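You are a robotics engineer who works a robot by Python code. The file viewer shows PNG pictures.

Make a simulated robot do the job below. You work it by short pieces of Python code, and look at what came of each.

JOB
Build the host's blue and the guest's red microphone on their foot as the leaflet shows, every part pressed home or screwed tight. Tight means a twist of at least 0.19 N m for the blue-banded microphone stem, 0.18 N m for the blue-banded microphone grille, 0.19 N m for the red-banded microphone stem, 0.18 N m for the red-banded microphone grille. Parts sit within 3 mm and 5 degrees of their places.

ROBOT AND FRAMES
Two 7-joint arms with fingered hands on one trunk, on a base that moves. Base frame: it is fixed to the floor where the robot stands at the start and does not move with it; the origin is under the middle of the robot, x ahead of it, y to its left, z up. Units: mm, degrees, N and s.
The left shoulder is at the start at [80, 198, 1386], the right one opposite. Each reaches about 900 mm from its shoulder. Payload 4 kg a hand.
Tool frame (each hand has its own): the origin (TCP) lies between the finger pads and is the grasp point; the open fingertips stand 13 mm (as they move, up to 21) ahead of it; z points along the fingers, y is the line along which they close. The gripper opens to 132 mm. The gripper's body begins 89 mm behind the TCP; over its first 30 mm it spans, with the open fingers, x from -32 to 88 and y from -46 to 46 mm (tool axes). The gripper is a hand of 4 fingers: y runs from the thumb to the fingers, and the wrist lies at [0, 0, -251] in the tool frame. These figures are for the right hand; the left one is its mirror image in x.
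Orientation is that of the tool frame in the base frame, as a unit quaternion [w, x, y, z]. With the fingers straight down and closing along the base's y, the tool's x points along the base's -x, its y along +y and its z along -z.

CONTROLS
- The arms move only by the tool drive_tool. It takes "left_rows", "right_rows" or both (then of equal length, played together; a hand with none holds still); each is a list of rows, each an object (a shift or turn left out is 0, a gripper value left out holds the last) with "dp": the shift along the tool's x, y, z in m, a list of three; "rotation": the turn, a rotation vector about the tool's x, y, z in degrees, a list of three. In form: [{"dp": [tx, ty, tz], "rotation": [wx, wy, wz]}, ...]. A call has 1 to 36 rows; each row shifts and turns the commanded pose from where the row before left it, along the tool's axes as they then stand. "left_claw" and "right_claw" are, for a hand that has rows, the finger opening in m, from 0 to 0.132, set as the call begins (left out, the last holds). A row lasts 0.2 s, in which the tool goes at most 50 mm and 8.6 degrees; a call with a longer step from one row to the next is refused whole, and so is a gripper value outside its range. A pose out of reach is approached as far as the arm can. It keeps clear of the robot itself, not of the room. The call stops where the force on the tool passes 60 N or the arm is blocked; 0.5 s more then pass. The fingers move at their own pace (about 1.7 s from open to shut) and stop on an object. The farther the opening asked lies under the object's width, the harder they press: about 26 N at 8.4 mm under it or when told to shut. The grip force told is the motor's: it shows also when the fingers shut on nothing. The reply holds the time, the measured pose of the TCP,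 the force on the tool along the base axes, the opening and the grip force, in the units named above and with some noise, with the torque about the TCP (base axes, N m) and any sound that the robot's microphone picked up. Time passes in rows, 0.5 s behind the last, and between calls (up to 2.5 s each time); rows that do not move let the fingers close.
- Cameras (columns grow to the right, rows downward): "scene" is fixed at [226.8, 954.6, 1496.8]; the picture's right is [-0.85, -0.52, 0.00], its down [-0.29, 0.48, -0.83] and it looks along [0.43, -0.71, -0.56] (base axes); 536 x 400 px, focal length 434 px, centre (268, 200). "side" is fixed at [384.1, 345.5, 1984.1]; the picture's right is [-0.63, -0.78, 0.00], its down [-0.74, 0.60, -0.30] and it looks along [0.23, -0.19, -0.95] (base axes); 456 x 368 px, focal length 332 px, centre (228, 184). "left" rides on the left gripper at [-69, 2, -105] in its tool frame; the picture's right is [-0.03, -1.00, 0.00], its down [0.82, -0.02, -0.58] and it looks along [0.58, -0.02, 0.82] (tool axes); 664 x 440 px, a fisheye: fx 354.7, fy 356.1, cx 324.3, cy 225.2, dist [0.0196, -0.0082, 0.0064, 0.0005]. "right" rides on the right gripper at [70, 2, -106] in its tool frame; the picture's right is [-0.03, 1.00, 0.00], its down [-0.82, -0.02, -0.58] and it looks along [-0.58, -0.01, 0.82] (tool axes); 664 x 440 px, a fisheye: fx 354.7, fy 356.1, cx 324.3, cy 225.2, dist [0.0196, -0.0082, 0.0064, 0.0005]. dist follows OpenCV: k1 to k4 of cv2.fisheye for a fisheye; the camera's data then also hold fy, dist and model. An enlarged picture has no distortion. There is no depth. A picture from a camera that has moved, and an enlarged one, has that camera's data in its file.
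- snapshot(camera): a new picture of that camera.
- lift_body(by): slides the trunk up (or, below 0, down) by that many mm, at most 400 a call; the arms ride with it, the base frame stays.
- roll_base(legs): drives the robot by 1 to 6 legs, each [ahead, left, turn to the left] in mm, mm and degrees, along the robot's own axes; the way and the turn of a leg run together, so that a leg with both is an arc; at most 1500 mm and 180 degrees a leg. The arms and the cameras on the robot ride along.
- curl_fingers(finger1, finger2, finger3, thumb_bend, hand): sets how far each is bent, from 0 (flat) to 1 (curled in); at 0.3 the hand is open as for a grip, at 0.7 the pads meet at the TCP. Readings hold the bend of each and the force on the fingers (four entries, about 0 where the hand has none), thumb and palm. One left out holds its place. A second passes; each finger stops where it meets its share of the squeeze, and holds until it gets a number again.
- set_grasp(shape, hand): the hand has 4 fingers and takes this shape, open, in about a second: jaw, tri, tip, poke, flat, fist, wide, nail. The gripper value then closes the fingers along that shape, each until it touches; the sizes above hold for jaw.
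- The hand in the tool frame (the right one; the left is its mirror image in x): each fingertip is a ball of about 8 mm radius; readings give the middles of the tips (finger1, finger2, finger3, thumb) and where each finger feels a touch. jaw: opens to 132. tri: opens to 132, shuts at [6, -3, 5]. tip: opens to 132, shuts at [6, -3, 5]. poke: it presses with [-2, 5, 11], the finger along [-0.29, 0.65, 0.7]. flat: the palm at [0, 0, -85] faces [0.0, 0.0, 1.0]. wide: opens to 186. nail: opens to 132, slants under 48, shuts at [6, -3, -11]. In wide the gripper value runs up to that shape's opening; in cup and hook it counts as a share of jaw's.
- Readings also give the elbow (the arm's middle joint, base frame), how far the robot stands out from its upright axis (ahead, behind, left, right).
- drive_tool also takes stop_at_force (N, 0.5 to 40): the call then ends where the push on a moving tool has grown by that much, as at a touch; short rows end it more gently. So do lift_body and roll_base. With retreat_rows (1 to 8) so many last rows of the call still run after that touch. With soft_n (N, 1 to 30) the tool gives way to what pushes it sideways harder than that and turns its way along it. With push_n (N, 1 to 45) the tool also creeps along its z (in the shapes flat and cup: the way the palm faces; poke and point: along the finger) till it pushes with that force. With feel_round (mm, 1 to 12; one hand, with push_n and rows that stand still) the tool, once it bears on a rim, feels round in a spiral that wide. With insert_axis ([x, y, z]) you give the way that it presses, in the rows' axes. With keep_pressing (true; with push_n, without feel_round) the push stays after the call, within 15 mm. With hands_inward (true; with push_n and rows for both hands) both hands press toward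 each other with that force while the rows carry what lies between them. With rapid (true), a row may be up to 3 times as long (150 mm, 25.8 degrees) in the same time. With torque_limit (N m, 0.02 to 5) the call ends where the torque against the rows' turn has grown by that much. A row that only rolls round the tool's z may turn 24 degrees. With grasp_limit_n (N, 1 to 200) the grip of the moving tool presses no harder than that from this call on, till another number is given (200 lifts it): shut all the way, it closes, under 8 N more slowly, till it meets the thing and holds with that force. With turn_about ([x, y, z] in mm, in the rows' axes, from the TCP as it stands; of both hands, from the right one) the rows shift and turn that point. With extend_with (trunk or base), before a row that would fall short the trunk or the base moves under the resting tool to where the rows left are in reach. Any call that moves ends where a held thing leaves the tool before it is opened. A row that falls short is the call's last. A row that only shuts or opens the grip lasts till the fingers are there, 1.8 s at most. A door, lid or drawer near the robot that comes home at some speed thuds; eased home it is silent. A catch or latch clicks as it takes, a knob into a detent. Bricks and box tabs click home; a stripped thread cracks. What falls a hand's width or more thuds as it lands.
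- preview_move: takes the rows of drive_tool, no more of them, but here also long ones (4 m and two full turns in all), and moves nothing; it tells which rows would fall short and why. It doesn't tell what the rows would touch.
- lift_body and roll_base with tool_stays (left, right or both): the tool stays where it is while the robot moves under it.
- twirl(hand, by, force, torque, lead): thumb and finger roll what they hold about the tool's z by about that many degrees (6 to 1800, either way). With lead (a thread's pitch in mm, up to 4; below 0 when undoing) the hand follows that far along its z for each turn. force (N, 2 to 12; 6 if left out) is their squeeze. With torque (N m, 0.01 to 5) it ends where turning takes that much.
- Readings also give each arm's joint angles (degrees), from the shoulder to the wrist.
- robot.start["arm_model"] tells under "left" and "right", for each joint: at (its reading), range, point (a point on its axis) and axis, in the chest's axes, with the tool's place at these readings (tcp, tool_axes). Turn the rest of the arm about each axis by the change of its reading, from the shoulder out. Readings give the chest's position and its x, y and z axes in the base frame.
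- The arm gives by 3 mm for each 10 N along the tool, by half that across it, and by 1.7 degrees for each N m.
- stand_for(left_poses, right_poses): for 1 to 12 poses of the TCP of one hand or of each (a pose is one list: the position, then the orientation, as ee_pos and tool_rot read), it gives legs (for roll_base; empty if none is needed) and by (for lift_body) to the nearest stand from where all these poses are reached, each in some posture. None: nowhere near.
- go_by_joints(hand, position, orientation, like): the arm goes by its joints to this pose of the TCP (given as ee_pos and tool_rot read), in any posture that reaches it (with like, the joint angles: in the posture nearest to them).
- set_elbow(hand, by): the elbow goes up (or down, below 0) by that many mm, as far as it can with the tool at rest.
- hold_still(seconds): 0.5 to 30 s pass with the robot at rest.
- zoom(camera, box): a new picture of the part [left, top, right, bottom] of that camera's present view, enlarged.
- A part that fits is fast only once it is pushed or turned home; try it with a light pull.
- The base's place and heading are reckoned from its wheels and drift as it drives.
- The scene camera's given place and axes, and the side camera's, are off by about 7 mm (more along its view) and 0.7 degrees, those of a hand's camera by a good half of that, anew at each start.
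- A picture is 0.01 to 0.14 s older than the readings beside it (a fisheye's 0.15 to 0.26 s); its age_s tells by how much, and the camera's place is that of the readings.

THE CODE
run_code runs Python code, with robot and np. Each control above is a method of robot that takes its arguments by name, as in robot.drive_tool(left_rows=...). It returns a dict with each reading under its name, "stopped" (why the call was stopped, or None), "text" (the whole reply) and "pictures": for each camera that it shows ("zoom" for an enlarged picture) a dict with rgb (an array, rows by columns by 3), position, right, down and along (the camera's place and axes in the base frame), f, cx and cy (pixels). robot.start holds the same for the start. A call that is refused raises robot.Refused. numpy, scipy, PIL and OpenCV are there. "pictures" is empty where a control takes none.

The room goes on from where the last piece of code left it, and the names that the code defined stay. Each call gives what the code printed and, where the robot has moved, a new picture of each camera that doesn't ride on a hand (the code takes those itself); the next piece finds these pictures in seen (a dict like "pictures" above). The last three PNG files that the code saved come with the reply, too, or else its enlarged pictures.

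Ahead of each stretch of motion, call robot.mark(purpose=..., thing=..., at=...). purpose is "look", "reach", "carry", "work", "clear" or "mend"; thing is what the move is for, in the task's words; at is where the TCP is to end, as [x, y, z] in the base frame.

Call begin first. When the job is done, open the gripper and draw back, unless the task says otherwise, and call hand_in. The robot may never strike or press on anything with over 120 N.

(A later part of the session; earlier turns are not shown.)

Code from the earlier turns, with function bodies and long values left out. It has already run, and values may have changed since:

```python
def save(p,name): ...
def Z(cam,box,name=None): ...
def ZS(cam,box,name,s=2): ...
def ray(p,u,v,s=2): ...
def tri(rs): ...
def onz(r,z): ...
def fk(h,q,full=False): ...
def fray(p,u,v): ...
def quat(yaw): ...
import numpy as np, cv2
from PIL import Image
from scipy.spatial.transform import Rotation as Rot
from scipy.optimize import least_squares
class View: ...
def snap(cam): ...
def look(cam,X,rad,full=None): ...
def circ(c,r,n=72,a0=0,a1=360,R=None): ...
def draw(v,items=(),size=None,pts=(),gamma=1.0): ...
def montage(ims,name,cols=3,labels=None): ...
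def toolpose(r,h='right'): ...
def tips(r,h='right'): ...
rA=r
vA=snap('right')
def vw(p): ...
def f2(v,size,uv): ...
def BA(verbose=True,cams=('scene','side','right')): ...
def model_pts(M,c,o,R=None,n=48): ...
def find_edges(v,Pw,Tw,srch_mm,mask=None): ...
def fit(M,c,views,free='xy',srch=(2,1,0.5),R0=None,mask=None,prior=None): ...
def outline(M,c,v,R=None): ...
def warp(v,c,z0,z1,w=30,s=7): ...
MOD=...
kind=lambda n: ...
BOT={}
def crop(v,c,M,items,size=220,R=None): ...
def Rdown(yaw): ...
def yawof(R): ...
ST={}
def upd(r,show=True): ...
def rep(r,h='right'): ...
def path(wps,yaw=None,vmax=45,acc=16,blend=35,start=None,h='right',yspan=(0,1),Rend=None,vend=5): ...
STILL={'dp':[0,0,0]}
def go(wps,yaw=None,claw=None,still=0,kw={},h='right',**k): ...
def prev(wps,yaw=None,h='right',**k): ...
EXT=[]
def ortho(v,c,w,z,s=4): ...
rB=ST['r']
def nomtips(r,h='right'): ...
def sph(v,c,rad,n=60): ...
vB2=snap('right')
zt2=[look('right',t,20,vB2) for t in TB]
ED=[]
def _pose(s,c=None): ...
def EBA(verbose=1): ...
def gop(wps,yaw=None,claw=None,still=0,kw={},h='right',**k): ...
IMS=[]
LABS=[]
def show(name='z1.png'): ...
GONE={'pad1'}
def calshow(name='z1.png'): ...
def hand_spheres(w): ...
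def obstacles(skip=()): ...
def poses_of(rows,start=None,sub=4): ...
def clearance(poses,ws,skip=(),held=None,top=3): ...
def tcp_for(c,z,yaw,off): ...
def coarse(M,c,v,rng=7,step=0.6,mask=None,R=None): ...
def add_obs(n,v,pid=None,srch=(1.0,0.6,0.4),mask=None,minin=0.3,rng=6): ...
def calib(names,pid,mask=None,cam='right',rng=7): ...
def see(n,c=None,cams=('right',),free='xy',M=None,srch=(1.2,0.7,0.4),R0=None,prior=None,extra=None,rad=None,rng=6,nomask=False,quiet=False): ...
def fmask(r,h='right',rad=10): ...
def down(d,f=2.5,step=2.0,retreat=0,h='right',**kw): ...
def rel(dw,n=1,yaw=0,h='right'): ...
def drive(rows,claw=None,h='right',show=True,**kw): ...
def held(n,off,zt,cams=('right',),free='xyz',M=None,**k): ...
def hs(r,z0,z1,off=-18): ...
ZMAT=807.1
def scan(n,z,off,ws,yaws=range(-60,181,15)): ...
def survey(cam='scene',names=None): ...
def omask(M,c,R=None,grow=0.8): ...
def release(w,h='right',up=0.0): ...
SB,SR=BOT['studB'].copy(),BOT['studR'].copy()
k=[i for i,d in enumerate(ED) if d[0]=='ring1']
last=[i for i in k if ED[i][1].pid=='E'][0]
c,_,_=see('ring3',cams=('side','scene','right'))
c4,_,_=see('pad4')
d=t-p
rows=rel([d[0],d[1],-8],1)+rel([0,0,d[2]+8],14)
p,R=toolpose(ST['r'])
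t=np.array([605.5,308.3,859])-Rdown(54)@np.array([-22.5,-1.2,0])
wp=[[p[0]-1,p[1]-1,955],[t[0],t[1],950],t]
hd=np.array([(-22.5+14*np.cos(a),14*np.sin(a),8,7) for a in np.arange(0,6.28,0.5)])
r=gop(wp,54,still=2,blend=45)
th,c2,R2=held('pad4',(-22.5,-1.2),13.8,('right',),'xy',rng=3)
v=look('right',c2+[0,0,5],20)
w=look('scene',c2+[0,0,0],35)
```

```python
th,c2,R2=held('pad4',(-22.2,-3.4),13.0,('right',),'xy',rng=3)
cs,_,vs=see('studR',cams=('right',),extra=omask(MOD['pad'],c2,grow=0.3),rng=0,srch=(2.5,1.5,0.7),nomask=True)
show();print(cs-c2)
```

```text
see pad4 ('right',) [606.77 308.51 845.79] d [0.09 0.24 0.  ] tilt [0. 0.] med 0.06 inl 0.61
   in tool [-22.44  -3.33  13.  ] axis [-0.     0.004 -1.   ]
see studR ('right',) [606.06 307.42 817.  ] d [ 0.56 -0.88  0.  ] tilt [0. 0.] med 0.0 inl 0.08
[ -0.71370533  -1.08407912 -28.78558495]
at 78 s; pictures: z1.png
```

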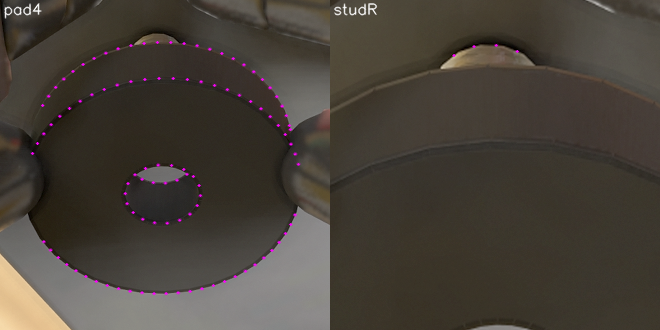

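```python
r=drive(rel([-0.7,-0.9,-2])+rel([0,0,-29],12),stop_at_force=4)
if toolpose(r)[0][2]<833:
    robot.mark(purpose='clear',thing='black washer on the guest stud',at=(toolpose(r)[0]+[0,0,40]).tolist())
    r=release(58,up=0.8);print(r['right_fingertips'])
    see('studR',M=MOD['stud2'],rng=4);see('studR',M=MOD['stud2'],cams=('scene',),rng=4);show()
for n in('stemR','stemB'):
    for off in(-18,18): scan(n,ZMAT+46+5,off,[16,45],range(-60,181,15))
```

```text
t 82.8 p [591.2 291.6 830.3] yaw 53.9 tilt 0.1 F [0.8, -0.1, 1.3] T [-0.01, -0.06, -0.01] w 30.2 g 12.0 ff [0.1, 9.8, 11.1, 0.1, 0.1, 0.1] J7 38.2 chest 1387.3 | stop: None
    right_touch: [-, [-19.9, 19.8, 4.2], [-19.8, -20.7, 5.4], -] / right joints allow a turn about the tool's z of: [130.0, -220.0]
t 84.5 p [591.  291.3 830.2] yaw 53.9 tilt 0.2 F [0.2, -0.6, 3.4] T [-0.07, -0.13, -0.02] w 60.8 g 0.0 ff [0.0, 0.1, 3.4, 0.1, 0.0, 0.0] J7 38.2 chest 1388.2 | stop: None
    right_touch: [-, -, [-18.0, -41.2, 15.5], -] / right joints allow a turn about the tool's z of: [130.0, -220.0]
t 85.4 p [591.3 291.2 830.1] yaw 53.9 tilt 0.2 F [0.3, 0.0, 3.0] T [-0.04, -0.08, -0.01] w 58.1 g 0.1 ff [0.6, 0.2, 2.2, 0.1, 0.0, 0.1] J7 38.2 chest 1388.2 | stop: None
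    left_mean force: [0.06, 0.11, -0.28] / right_mean force: [0.66, -0.19, 3.17] / right_touch: [[19.0, 37.4, 14.1], -, [-17.8, -37.7, 14.2], -] / right joints allow a turn about the tool's z of: [130.0, -220.0]
t 86.0 p [591.3 291.2 830.1] yaw 53.9 tilt 0.2 F [0.9, -0.3, 3.5] T [-0.03, -0.08, -0.04] w 57.9 g 0.2 ff [0.7, 0.1, 2.2, 0.0, 0.1, 0.0] J7 38.2 chest 1388.2 | stop: None
    left_mean force: [-0.06, -0.01, 0.09] / right_mean force: [0.51, -0.43, 3.19] / right_touch: [[18.8, 38.1, 14.3], -, [-18.3, -36.8, 14.0], -] / right joints allow a turn about the tool's z of: [130.0, -220.0]
t 86.5 p [591.3 291.2 830.1] yaw 53.9 tilt 0.2 F [0.5, 0.0, 3.0] T [-0.01, -0.05, 0.01] w 57.9 g 0.1 ff [0.6, 0.1, 2.1, 0.0, 0.0, 0.0] J7 38.2 chest 1388.2 | stop: None
    left_mean force: [-0.41, -0.15, 0.11] / right_mean force: [0.15, 0.03, 2.88] / right_touch: [[19.3, 37.8, 14.4], -, [-17.7, -36.5, 13.3], -] / right joints allow a turn about the tool's z of: [130.0, -220.0]
t 87.0 p [591.2 291.2 830.1] yaw 53.9 tilt 0.2 F [0.5, -0.6, 1.9] T [-0.01, -0.09, 0.02] w 57.9 g 0.0 ff [0.7, 0.1, 2.1, 0.0, 0.1, 0.0] J7 38.2 chest 1388.2 | stop: None
    left_mean force: [-0.05, 0.23, -0.36] / right_mean force: [0.5, -0.45, 2.85] / right_touch: [[18.7, 38.1, 14.9], -, [-18.0, -37.2, 14.1], -] / right joints allow a turn about the tool's z of: [130.0, -220.0]
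Traceback (most recent call last):
  File "code48", line 4, in <module>
    r=release(58,up=0.8);print(r['right_fingertips'])
  File "code41", line 8, in release
    if max(r[h+'_finger forces'])>=0.6: raise RuntimeError('fingers still loaded')
                                        ^^^^^^^^^^^^^^^^^^^^^^^^^^^^^^^^^^^^^^^^^^
RuntimeError: fingers still loaded
at 87 s; pictures: scene, side
```

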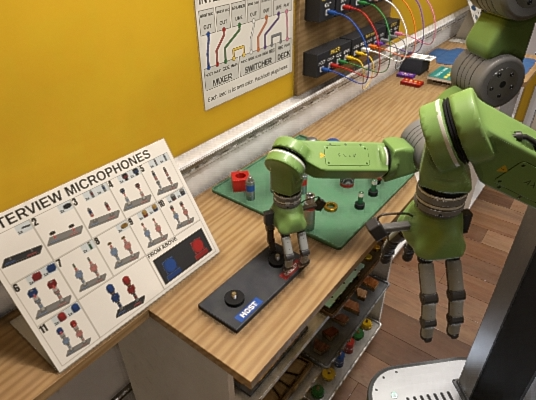

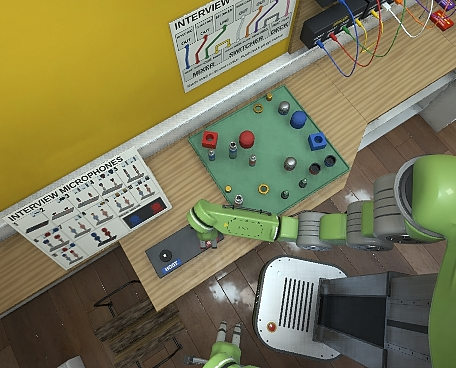

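```python
def loaded(r,h='right'):
    T=r.get(h+'_touch');f=r[h+'_finger forces'];idx=[0,1,2,4]
    out=[]
    for j,i in enumerate(idx):
        if f[i]>0.6 and not(T and T[j] is not None and not isinstance(T[j],str) and T[j][2]>12): out.append(j)
    return out
print(repr(ST['r'].get('right_touch')),loaded(ST['r']))
def release(w,h='right',up=0.0):
    r=drive((rel([0,0,up]) if up else [STILL])+[STILL],claw=w,h=h)
    for i in range(4):
        if not loaded(r,h): return r
        r=drive([STILL]*2,h=h)
    if loaded(r,h): raise RuntimeError('fingers still loaded')
    return r
see('studR',M=MOD['stud2'],rng=4);see('studR',M=MOD['stud2'],cams=('scene',),rng=4);see('studR',M=MOD['stud2'],cams=('right','scene'),free='xyz',rng=4);show()
def hand_spheres(w):
    y=w/2+8;S=[]
    for x in(18,-18):
        for s in(1,-1):
            pts=np.array([(x,s*(y-1),5,9),(x,s*(y+20-0.25*y),-13,10.5),(x,s*(45+0.35*y),-45,11.5),(x,s*37,-89,12)])
            for a,b in zip(pts[:-1],pts[1:]):
                for u in np.linspace(0,1,7): S.append(a*(1-u)+b*u)
    for x in np.linspace(-27,27,5):
        for yy in np.linspace(-38,38,6):
            for z in(-93,-110,-130): S.append((x,yy,z,8))
    S+=[(70,2,-106,20),(75,2,-118,20),(50,2,-122,12),(-45,0,-150,22)]
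    return np.array(S,float)
def scan(n,z,off,ws,yaws=range(-60,271,15)):
    print(n,off,' '.join('%d:%.0f'%(y,clearance([(tcp_for(BOT[n],z+dz,y,off),Rdown(y)) for dz in(0,20,40,70)],ws,skip=[n],top=1)[0][1]) for y in yaws))
ZMAT=806.9
for n in('stemR','stemB'):
    for off in(-18,18): scan(n,860,off,[0,45])
```

```text
[[18.7, 38.1, 14.9], None, [-18.0, -37.2, 14.1], None] []
see studR ('right',) [605.3  307.77 817.  ] d [-0.2  -0.53  0.  ] tilt [0. 0.] med 0.06 inl 0.97
see studR ('scene',) [605.28 306.84 817.  ] d [-0.22 -1.46  0.  ] tilt [0. 0.] med 0.06 inl 0.73
see studR ('right', 'scene') [605.01 307.33 817.58] d [-0.49 -0.97  0.58] tilt [0. 0.] med 0.06 inl 0.8
stemR -18 -60:1 -45:8 -30:19 -15:32 0:44 15:38 30:29 45:22 60:19 75:20 90:12 105:5 120:1 135:1 150:-10 165:-3 180:8 195:8 210:9 225:14 240:5 255:-6 270:-8
stemR 18 -60:1 -45:1 -30:-10 -15:-3 0:8 15:8 30:9 45:14 60:5 75:-6 90:-8 105:5 120:1 135:8 150:19 165:32 180:43 195:38 210:29 225:22 240:19 255:20 270:12
stemB -18 -60:16 -45:5 -30:1 -15:2 0:-10 15:-4 30:5 45:2 60:1 75:2 90:-1 105:-6 120:-9 135:-1 150:-1 165:-1 180:-1 195:-1 210:-1 225:2 240:1 255:2 270:6
stemB 18 -60:-9 -45:-1 -30:-1 -15:-1 0:-1 15:-1 30:-1 45:2 60:1 75:2 90:6 105:12 120:16 135:5 150:1 165:2 180:-10 195:-4 210:5 225:2 240:1 255:2 270:-1
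at 87 s; pictures: z1.png
```

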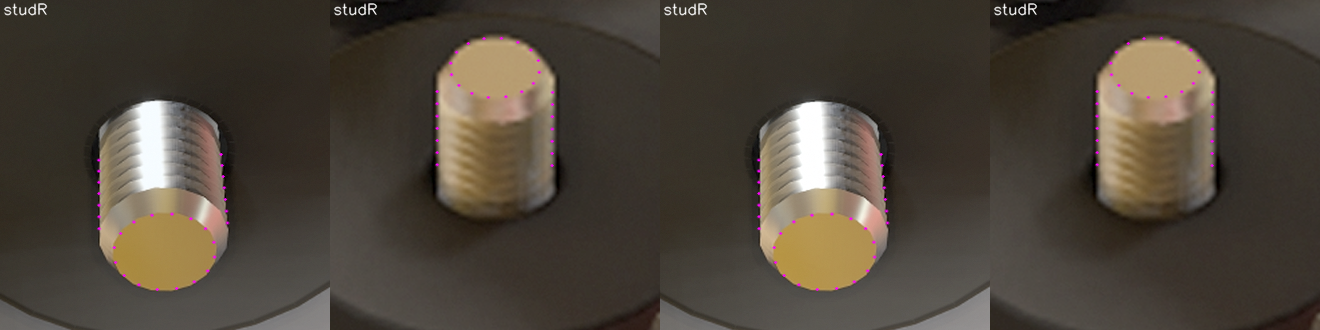

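```python
BOT['studR']=np.array([605.2,307.6,817.4]);print(BOT['studB'])
p,R=toolpose(ST['r'])
t=tcp_for(BOT['stemR'],900,178,18)
robot.mark(purpose='reach',thing='red-banded microphone stem',at=[t[0],t[1],860])
wp=[p+[0,0,125],[t[0]-3,t[1]+10,955],t]
print(clearance(poses_of(path(wp,178,blend=50,yspan=(0.08,0.97))),[46,58]))
r=gop(wp,178,claw=46,still=3,blend=50,yspan=(0.08,0.97))
c,_,_=see('stemR');see('stemR',cams=('scene',));show()
Image.fromarray(draw(snap('right'),[],600)).save('z2.png')
```

```text
[621.4 457.7 816.5]
[('studR', 14.4), ('stemR', 18.7), ('bodyR', 29.1)]
t 91.9 p [683.5   4.7 899.4] yaw 177.9 tilt 0.5 F [0.4, -1.0, -0.9] T [-0.01, 0.01, -0.01] w 45.8 g 0.0 ff [0.1, 0.0, 0.0, 0.1, 0.1, 0.0] J7 -133.0 chest 1388.2 | stop: None
    left_mean force: [-0.03, -0.2, 0.0] / right_mean force: [0.05, 0.11, 0.1] / right joints allow a turn about the tool's z of: [320.0, -40.0]
see stemR ('right',) [700.33   4.63 806.81] d [-1.45  0.42  0.  ] tilt [0. 0.] med 0.11 inl 0.62
see stemR ('scene',) [701.77   4.17 806.81] d [-0.01 -0.04  0.  ] tilt [0. 0.] med 0.05 inl 0.41
at 92 s; pictures: scene, side, z1.png, z2.png
```

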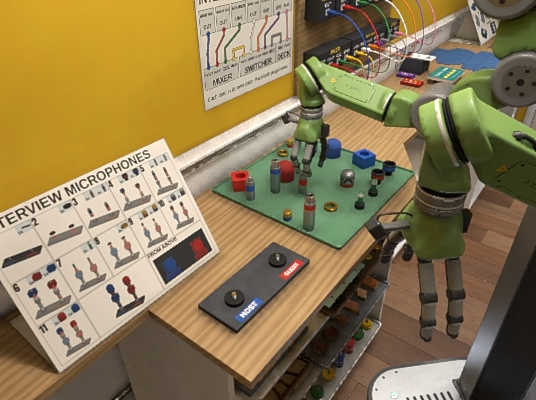

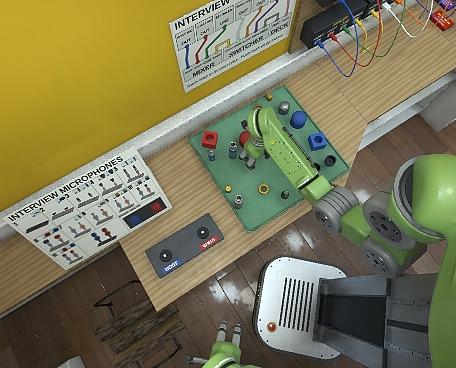

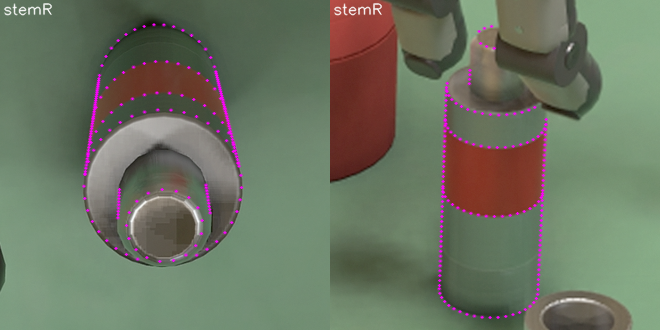

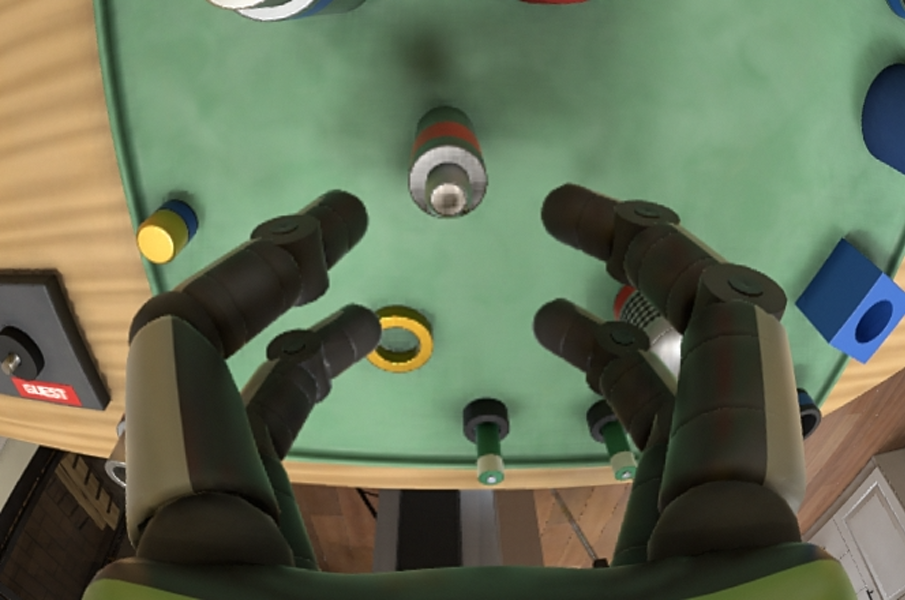

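```python
AX={'R':np.array([605.2,307.6,817.4]),'B':np.array([621.4,457.7,816.5])}
calib(['stemR','capB','cell1','cubeB'],'F',None,rng=4);calshow()
EBA(1);BOT['studR']=AX['R'].copy();BOT['studB']=AX['B'].copy()
c,_,_=see('stemR');IMS.clear();LABS.clear()
# where the camera sees the middle between the visible fingertips
TB=nomtips(ST['r']);full=snap('right');zt=[look('right',t,20,full) for t in TB]
montage([draw(v,[sph(v,t,8)[0],t[None]],400,gamma=0.6) for v,t in zip(zt,TB)],'z2.png',4);print(ST['r']['right_fingertips'])
```

```text
stemR ([-1.45, 0.38], 0.57) | capB ([-1.72, 1.0], 0.48) | cell1 ([-3.3, 0.31], 0.64) | cubeB ([-2.3, -1.36], 0.55) | 
scene [ 5.5  -3.75  0.63 -0.06 -0.8   0.13] [1.93 0.84 0.91 0.04 0.09 0.07]
side [-9.23  1.81  8.3   0.39 -0.73 -0.49] [1.52 1.4  0.91 0.07 0.07 0.11]
right [-3.9   2.89 -2.61  0.6  -0.19  0.28] [0.32 0.29 0.34 0.05 0.08 0.1 ]
{'C': [-0.31, 0.48, -0.56, 0.07, -0.02, -0.03], 'D': [0.05, 0.72, -0.08, -0.1, -0.03, -0.03], 'E': [-0.36, -0.47, -0.27, 0.06, -0.01, 0.08], 'F': [0.08, -0.48, 0.36, 0.13, -0.0, -0.01]}
median 0.11 bad []
 mat z 806.94
see stemR ('right',) [700.63   4.33 806.82] d [-0.73  0.12  0.  ] tilt [0. 0.] med 0.08 inl 0.64
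[[18.0, 30.4, 5.3], [-18.7, 30.4, 4.6], [-17.3, -31.4, 5.0], [17.6, -30.6, 5.3]]
at 92 s; pictures: z1.png, z2.png
```

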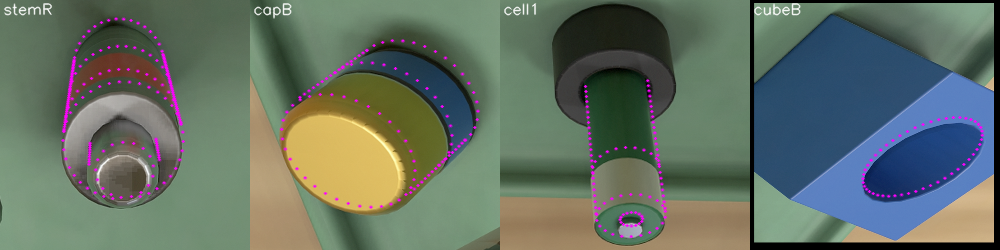

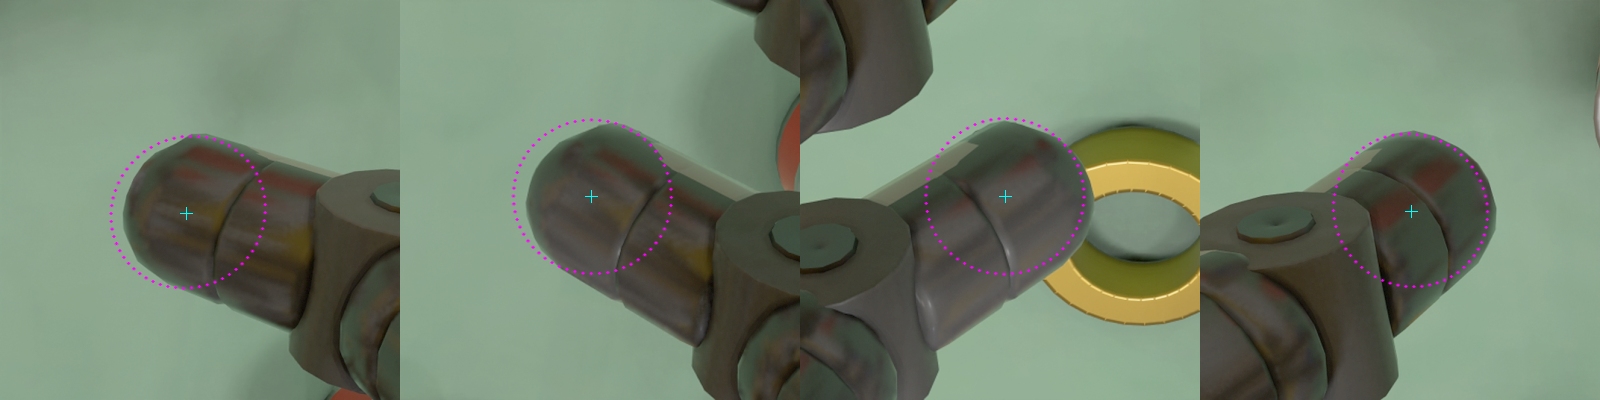

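```python
for rr,v in [(rA,vA),(rB,vB2),(ST['r'],full)]:
    p,R=toolpose(rr);print((R.T@(v.pos-p)).round(2),np.degrees(Rot.from_matrix(R.T@v.R).as_rotvec()).round(3))
print(repr(ST['r']['right_ee_pos']),repr(ST['r']['right_tool_rot']))
t=tcp_for(c,860,178,18)
r=go([t],178,still=3)
c,_,_=see('stemR');show();p,R=toolpose(r);print(R.T@(c-p))
full=snap('right');print((R.T@(full.pos-p)).round(2),np.degrees(Rot.from_matrix(R.T@full.R).as_rotvec()).round(3))
```

```text
[ 7.0600e+01  4.0000e-02 -1.0727e+02] [-27.35  -28.043  88.306]
[  68.75    0.11 -105.16] [-27.35  -28.003  88.184]
[  70.51    3.3  -107.7 ] [-27.352 -28.114  88.403]
[683.5, 4.7, 899.4] [0.003, 1.0, -0.018, -0.003]
t 93.4 p [683.3   6.1 859.9] yaw 177.8 tilt 0.3 F [-0.1, -0.6, -0.5] T [-0.01, 0.01, -0.02] w 45.8 g 0.1 ff [0.1, 0.1, 0.0, 0.0, 0.0, 0.1] J7 -128.4 chest 1388.2 | stop: None
    left_mean force: [-0.21, 0.27, 0.01] / right_mean force: [0.28, -0.03, -0.46] / right joints allow a turn about the tool's z of: [310.0, -50.0]
see stemR ('right',) [700.81   3.52 806.82] d [-0.55 -0.69  0.  ] tilt [0. 0.] med 0.07 inl 0.72
[17.38615707  2.02787637 53.14403322]
[  69.83    4.05 -105.93] [-27.386 -28.084  88.303]
at 93 s; pictures: scene, side, z1.png
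```

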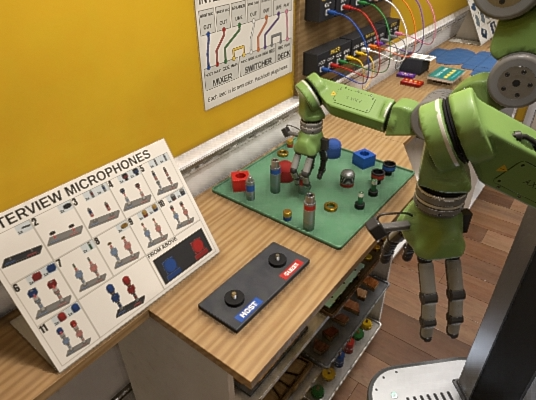

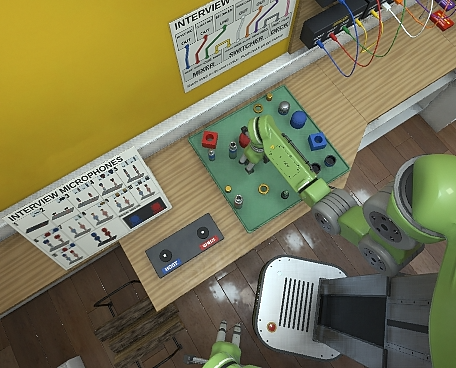

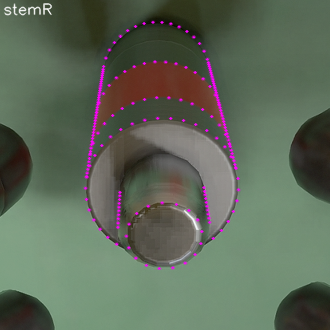

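```python
MOUNT_T=np.array([70.,2.,-106.2]);MOUNT_R=Rot.from_rotvec(np.radians([-27.36,-28.06,88.3])).as_matrix()
def picpose(v):
    R=v.R@MOUNT_R.T;return v.pos-R@MOUNT_T,R
def tipfit(v,w):
    p,R=picpose(v);y=w/2+8;out=[]
    return p+np.array([[18,y,5],[-18,y,5],[-18,-y,5],[18,-y,5]])@R.T,R
FIX=[];ims=[]
fullG=snap('right');TG,_=tipfit(fullG,45.8);ztG=[look('right',t,20,fullG) for t in TG]
for views,w in[(zt2,55.2),(zt,45.8),(ztG,45.8)]:
    for j,v in enumerate(views):
        Ts,R=tipfit(v,w);t=Ts[j];dirn=R@np.array([0,-1. if j<2 else 1.,0.55]);c=t.copy();rad=8.
        for sm in(2,1,0.5):
            P,Tn=sph(v,c,rad,120);d=P-P.mean(0);dd=dirn-(dirn@v.ray(*v.proj(c)[0])[1])*v.ray(*v.proj(c)[0])[1];k=(d@dd)/np.linalg.norm(d,axis=1)/np.linalg.norm(dd)>0.3
            e,nn,ok,wt,ppm=find_edges(v,P[k],Tn[k],sm);o,ds=v.rays(e[ok]);e1,e2=v.R[:,0],v.R[:,1]
            f=lambda x:np.linalg.norm(np.cross(c+x[0]*e1+x[1]*e2-o,ds),axis=1)-rad
            s=least_squares(f,[0,0],loss='cauchy',f_scale=0.2);c=c+s.x[0]*e1+s.x[1]*e2
        print(j,w,(R.T@(c-t)).round(2),np.median(abs(s.fun)).round(2),end=' | ')
        FIX.append([t,v,v.proj(c)[0],0.5*ppm])
    print()
EXT[:]=EXT[:1]+[lambda B,zm:(zm-806.9)/1.0]
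EBA(2);BOT['studR']=AX['R'].copy();BOT['studB']=AX['B'].copy()
_toolpose=toolpose
def sync():
    v=snap('right');ST['v']=v;ST['pose']=picpose(v);ST['for']=ST['r']
def toolpose(r,h='right'):
    if h=='right' and r is ST.get('for'): return ST['pose'][0].copy(),ST['pose'][1].copy()
    return _toolpose(r,h)
def upd(r,show=True):
    ST['r']=r;sync()
    if show: rep(r)
    return r
sync();c,_,_=see('stemR');IMS.clear();LABS.clear();p,R=toolpose(ST['r']);print(p,R.T@(c-p))
```

```text
0 55.2 [ 0.95 -0.38  0.66] 0.09 | 1 55.2 [ 0.19 -1.06  0.12] 0.07 | 2 55.2 [0.19 0.84 0.15] 0.07 | 3 55.2 [-0.04 -0.97 -0.05] 0.04 | 
0 45.8 [ 0.15 -0.29  0.1 ] 0.04 | 1 45.8 [-0.3  -0.16 -0.21] 0.04 | 2 45.8 [-0.27  0.24 -0.18] 0.05 | 3 45.8 [-0.01  0.14 -0.01] 0.04 | 
0 45.8 [ 0.16 -0.3   0.11] 0.05 | 1 45.8 [-0.3  -0.15 -0.21] 0.03 | 2 45.8 [-0.29  0.24 -0.2 ] 0.03 | 3 45.8 [0.01 0.08 0.01] 0.03 | 
scene [ 4.5  -3.94  0.48 -0.06 -0.75  0.16] [1.75 0.83 0.88 0.04 0.08 0.07]
side [-9.6   1.77  8.01  0.39 -0.71 -0.44] [1.49 1.4  0.88 0.07 0.07 0.09]
right [-3.73  2.97 -2.85  0.61 -0.22  0.34] [0.22 0.19 0.35 0.05 0.07 0.09]
{'C': [-0.3, 0.53, -0.54, 0.06, -0.02, -0.04], 'D': [0.01, 0.8, -0.02, -0.11, -0.03, -0.04], 'E': [-0.37, -0.52, -0.33, 0.06, -0.01, 0.07], 'F': [0.05, -0.37, 0.45, 0.11, -0.01, -0.01]}
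median 0.11 bad []
{'bodyB': [771.4, 40.9, 807.0], 'bodyR': [607.6, 146.9, 807.1], 'capB': [675.0, 139.3, 807.6], 'capR': [874.0, -228.3, 807.7], 'cell1': [531.3, -9.0, 806.8], 'cell2': [522.5, -87.7, 807.1], 'clipB': [522.8, -218.7, 806.7], 'clipR': [535.1, -154.3, 806.7], 'cubeB': [611.1, -239.0, 807.2], 'cubeR': [870.3, 72.7, 806.8], 'foamB': [723.6, -245.4, 807.5], 'foamR': [783.5, -36.8, 807.0], 'grB': [797.7, -237.5, 807.5], 'grR': [608.4, -100.8, 807.1], 'pad1': [534.0, 142.6, 807.4], 'pad2': [784.4, -149.4, 807.2], 'pad3': [599.9, 98.0, 807.1], 'pad4': [720.2, -38.9, 807.4], 'ring1': [594.8, 42.6, 807.1], 'ring2': [865.0, -163.6, 807.4], 'stemB': [812.6, 108.4, 807.2], 'stemR': [701.2, 4.1, 807.1], 'studB': [621.8, 454.8, 817.0], 'studR': [604.8, 307.9, 817.2]} mat z 807.17
see stemR ('right',) [700.88   3.38 807.05] d [-0.36 -0.76  0.  ] tilt [0. 0.] med 0.07 inl 0.68
[682.99795714   4.06641436 859.6658699 ] [17.71152456  0.11461623 52.67510212]
at 93 s; pictures: 459_zoom.png, 460_zoom.png, 463_zoom.png
```

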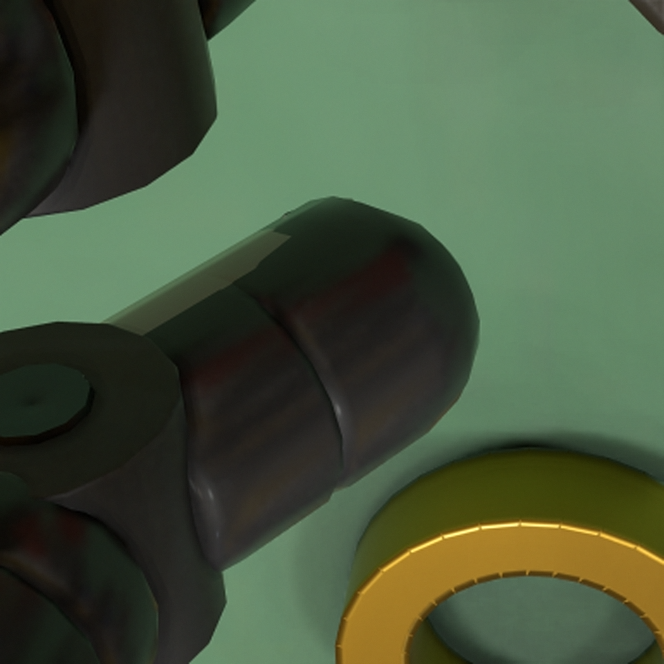

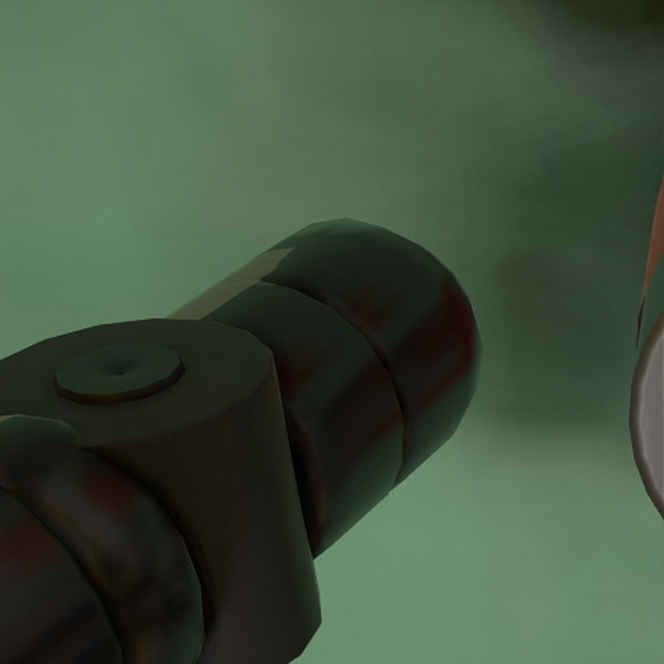

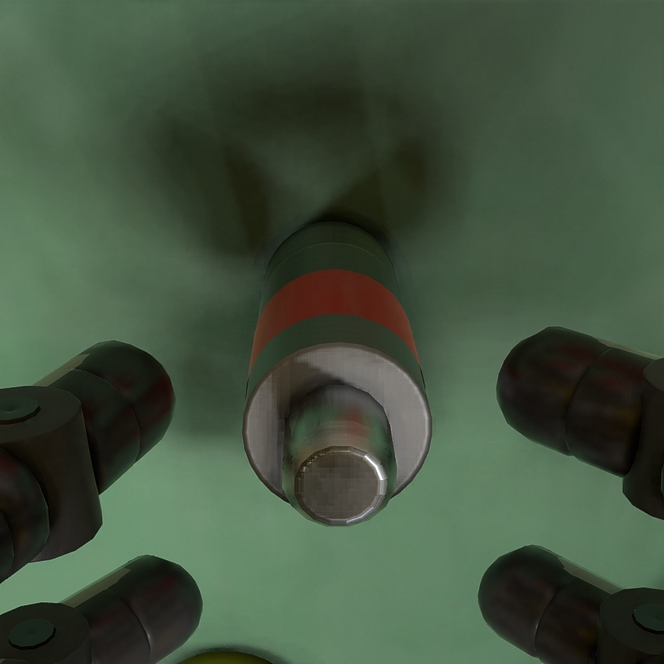

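```python
r=drive([STILL]*4,claw=8,grasp_limit_n=18);print(r['right_fingertips'])
MOD['stem']['piv']=45
th,c2,R2=held('stemR',18,52.7,('right','scene'),'xyab',rng=3);show()
Image.fromarray(draw(snap('right'),[],600)).save('z2.png')
```

```text
t 95.4 p [683.    4.1 859.4] yaw 177.8 tilt 0.2 F [0.0, 0.2, -0.5] T [0.01, 0.02, -0.03] w 18.7 g 17.8 ff [17.1, 0.0, 0.0, 0.0, 17.2, 0.0] J7 -128.4 chest 1388.2 | stop: None
    left_mean force: [-0.05, -0.19, -0.2] / right_mean force: [-0.06, -0.02, 0.02] / right_touch: [[19.3, 12.9, 4.0], -, -, [18.3, -12.0, 3.5]] / right joints allow a turn about the tool's z of: [310.0, -50.0]
[[17.8, 16.9, 4.2], [-18.3, 5.3, 1.2], [-18.4, -5.4, 0.1], [17.6, -16.9, 4.0]]
see stemR ('right', 'scene') [701.04   2.95 806.76] d [-0.14 -0.53  0.  ] tilt [-0.1 -0.5] med 0.09 inl 0.35
   in tool [17.88  0.53 52.7 ] axis [-0.006 -0.004 -1.   ]
at 95 s; pictures: scene, side, z1.png, z2.png
```

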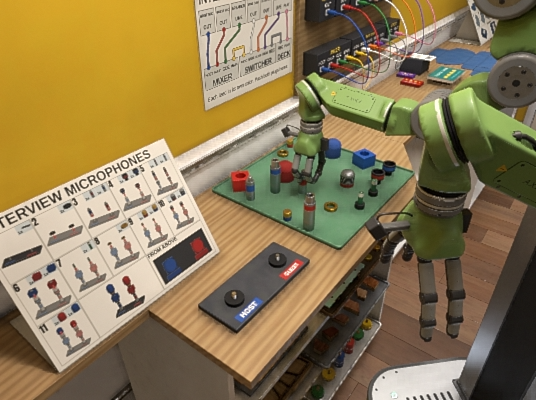

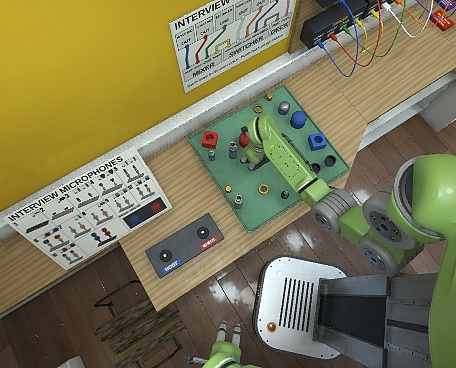

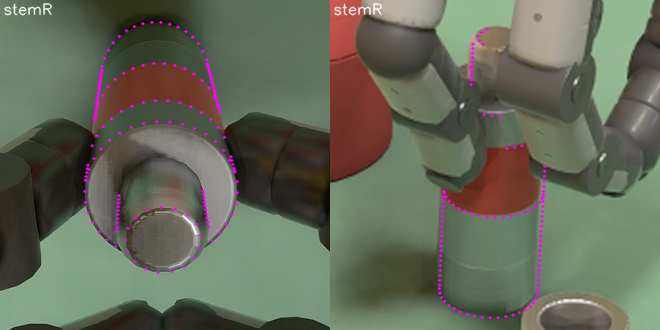

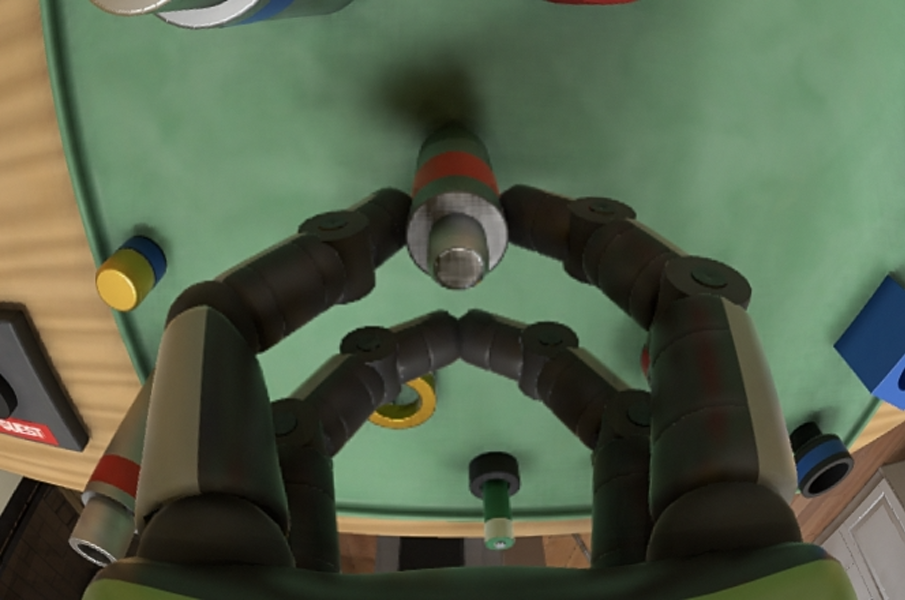

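```python
GONE.add('stemR')
p,R=toolpose(ST['r'])
t=tcp_for(AX['R'],839.4+14+52.7,235,18+16)
robot.mark(purpose='carry',thing='red-banded microphone stem to the guest stud',at=tcp_for(AX['R'],892,235,18).tolist())
wp=[[p[0],p[1],985],[t[0]+5,t[1]-15,985],t]
print(clearance(poses_of(path(wp,235,blend=55)),[19],held=hs(12.4,-10,42,18),top=4))
r=gop(wp,235,still=3,blend=55)
th,c2,R2=held('stemR',18,52.7,('right','scene'),'xyzab',rng=3)
cs,_,_=see('studR',M=MOD['stud2'],rng=3,extra=omask(MOD['stem'],c2));see('studR',M=MOD['stud2'],cams=('scene',),rng=3);cs2,_,_=see('studR',M=MOD['stud2'],cams=('right','scene'),free='xyz',rng=3,extra=omask(MOD['stem'],c2));show()
```

```text
[('studR', 17.0), ('bodyR', 32.0), ('bodyB', 43.1), ('foamR', 49.2)]
t 98.7 p [583.7 280.  907.3] yaw -125.0 tilt 0.3 F [0.5, -0.3, -1.5] T [0.0, 0.0, -0.02] w 18.6 g 18.3 ff [17.0, 0.1, 0.1, 0.1, 17.1, 0.0] J7 -145.6 chest 1388.8 | stop: None
    left_mean force: [-0.35, -0.12, -0.41] / right_mean force: [0.27, -0.07, -1.12] / right_touch: [[19.4, 13.1, 3.6], -, -, [17.6, -12.3, 3.8]] / right joints allow a turn about the tool's z of: [340.0, -30.0]
see stemR ('right', 'scene') [595.26 294.89 855.5 ] d [1.01 0.3  0.89] tilt [ 0.1 -0.9] med 0.09 inl 0.47
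   in tool [18.83  0.66 51.82] axis [-0.011 -0.006 -1.   ]
see studR ('right',) [604.52 307.05 817.4 ] d [-0.68 -0.55  0.  ] tilt [0. 0.] med 0.03 inl 0.9
see studR ('scene',) [604.98 307.25 817.4 ] d [-0.22 -0.35  0.  ] tilt [0. 0.] med 0.06 inl 0.6
see studR ('right', 'scene') [604.78 307.45 817.83] d [-0.42 -0.15  0.43] tilt [0. 0.] med 0.04 inl 0.48
at 99 s; pictures: scene, side, z1.png
```

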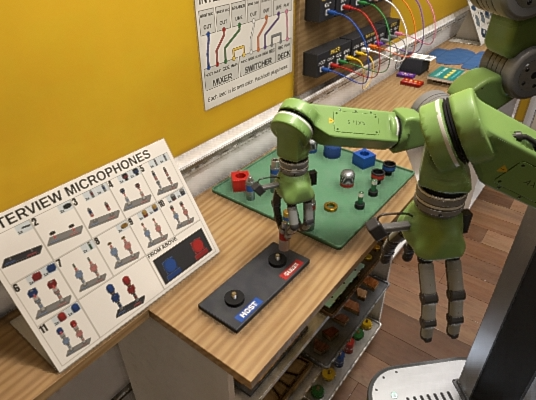

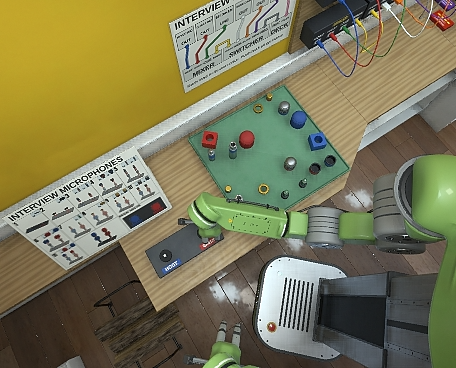

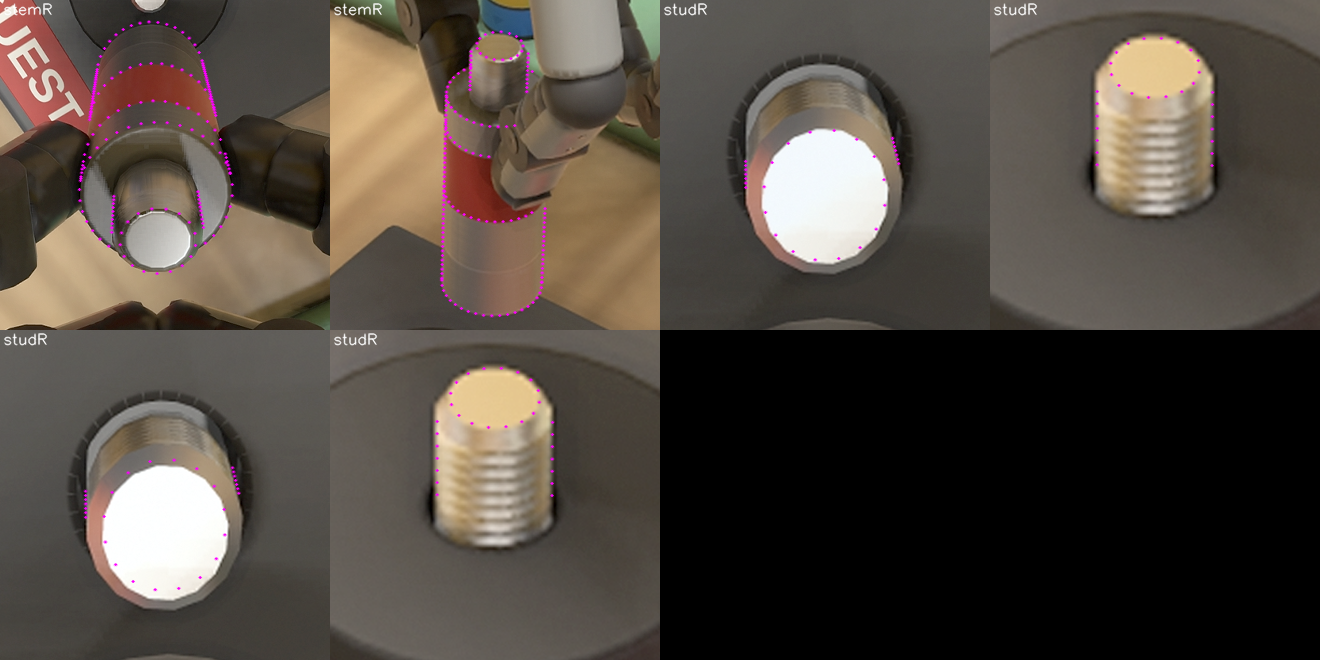

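```python
AX['R']=np.array([604.8,307.3,817.4])
p,R=toolpose(ST['r']);d=np.array([604.7,307.2,842.5])-c2
r=go([p+[d[0],d[1],-5],p+d],235,still=1,blend=6)
r=down(17,3,1.5)
r=drive([STILL]*2)
th,c2,R2=held('stemR',18.5,52.3,('right','scene'),'xyzab',rng=3);show()
```

```text
t 99.8 p [593.7 293.4 894. ] yaw -125.0 tilt 0.3 F [-0.2, -1.1, -1.0] T [-0.03, -0.01, 0.03] w 18.6 g 18.1 ff [17.2, 0.0, 0.0, 0.0, 17.1, 0.0] J7 -143.7 chest 1388.8 | stop: None
    right_touch: [[19.2, 13.1, 4.1], -, -, [17.8, -11.8, 3.7]] / right joints allow a turn about the tool's z of: [330.0, -30.0]
t 101.3 p [596.  292.4 892.1] yaw -125.0 tilt 0.3 F [0.5, 0.2, 0.2] T [0.02, 0.02, 0.0] w 18.6 g 18.5 ff [17.4, 0.0, 0.0, 0.0, 17.3, 0.0] J7 -143.5 chest 1388.8 | stop: stopped in row 5 (right hand): the force on the tool changed by as much as was asked; the commanded pose now lies on the row's line, as far along as the tool got
    right_touch: [[18.3, 12.8, 3.8], -, -, [18.2, -11.9, 4.5]] / right joints allow a turn about the tool's z of: [330.0, -30.0] / stopped in row 5 (right hand): the force on the tool changed by as much as was asked; the commanded pose now lies on the row's line, as far along as the tool got
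t 102.6 p [595.7 291.9 892. ] yaw -125.0 tilt 0.3 F [-0.3, -0.4, 1.7] T [0.04, 0.01, 0.01] w 18.6 g 18.3 ff [17.5, 0.1, 0.1, 0.1, 17.4, 0.1] J7 -143.5 chest 1388.8 | stop: None
    left_mean force: [-0.03, -0.11, 0.07] / right_mean force: [0.02, -0.09, 0.55] / right_touch: [[19.3, 13.3, 4.5], -, -, [18.1, -11.9, 4.2]] / right joints allow a turn about the tool's z of: [330.0, -30.0]
see stemR ('right', 'scene') [605.86 306.31 839.84] d [-0.39 -1.07  0.04] tilt [0.  0.3] med 0.08 inl 0.34
   in tool [17.4   0.29 52.26] axis [ 0.007  0.001 -1.   ]
at 103 s; pictures: scene, side, z1.png
```

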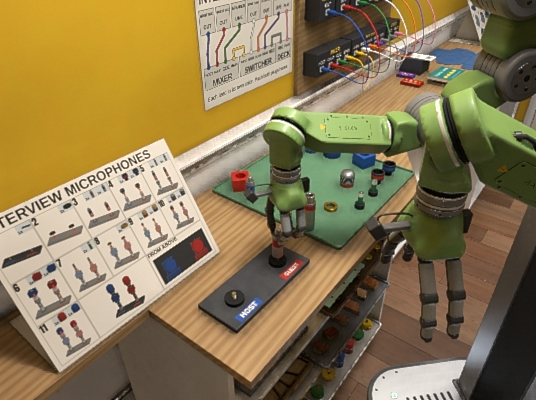

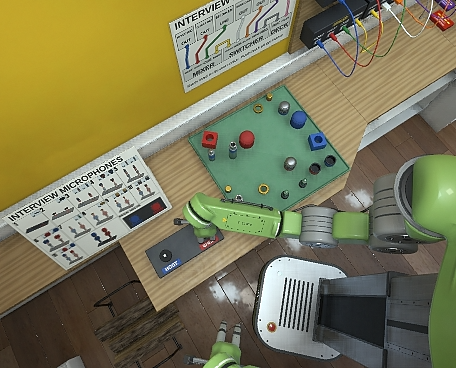

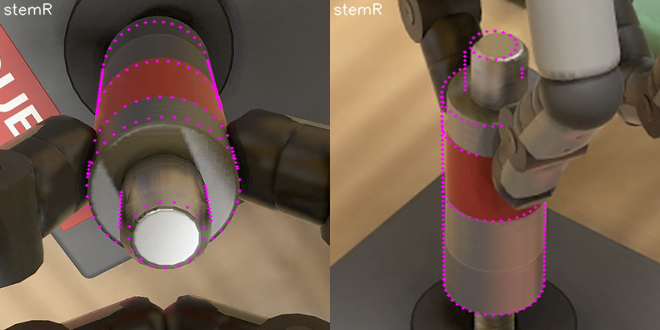

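```python
cS,RS,_=see('stemR',c2,('scene',),'xy',rng=3)
MOD['stud3']=dict(seg=[(0,4.9,10,17)],circ=[(4.9,10)],h=22,mid=14)
see('studR',cams=('scene',),M=MOD['stud3'],rng=2,extra=omask(MOD['stem'],cS,grow=0.3))
cH,_,_=see('stemR',c2,('right',),'xy',rng=3)
cw,_,_=see('pad1',AX['R'],('right',),'xy',rng=3,extra=omask(MOD['stem'],cH))
see('pad1',AX['R'],('scene',),'xy',rng=3,extra=omask(MOD['stem'],cS));show()
v=look('scene',AX['R']+[0,0,22],25);Image.fromarray(draw(v,[],600,gamma=0.7)).save('z2.png')
print(_toolpose(ST['r'])[0],toolpose(ST['r'])[0])
```

```text
see stemR ('scene',) [605.72 306.12 839.84] d [-0.14 -0.19  0.  ] tilt [0. 0.] med 0.11 inl 0.27
see studR ('scene',) [604.61 308.11 817.4 ] d [-0.59  0.51  0.  ] tilt [0. 0.] med 0.08 inl 0.44
see stemR ('right',) [606.55 306.86 839.84] d [0.69 0.55 0.  ] tilt [0. 0.] med 0.06 inl 0.55
see pad1 ('right',) [605.68 308.75 817.4 ] d [0.88 1.45 0.  ] tilt [0. 0.] med 0.03 inl 0.6
see pad1 ('scene',) [605.31 307.07 817.4 ] d [ 0.51 -0.23  0.  ] tilt [0. 0.] med 0.06 inl 0.46
[594.8 293.5 891.6] [595.68307572 291.94592685 892.02742613]
at 103 s; pictures: z1.png, z2.png
```

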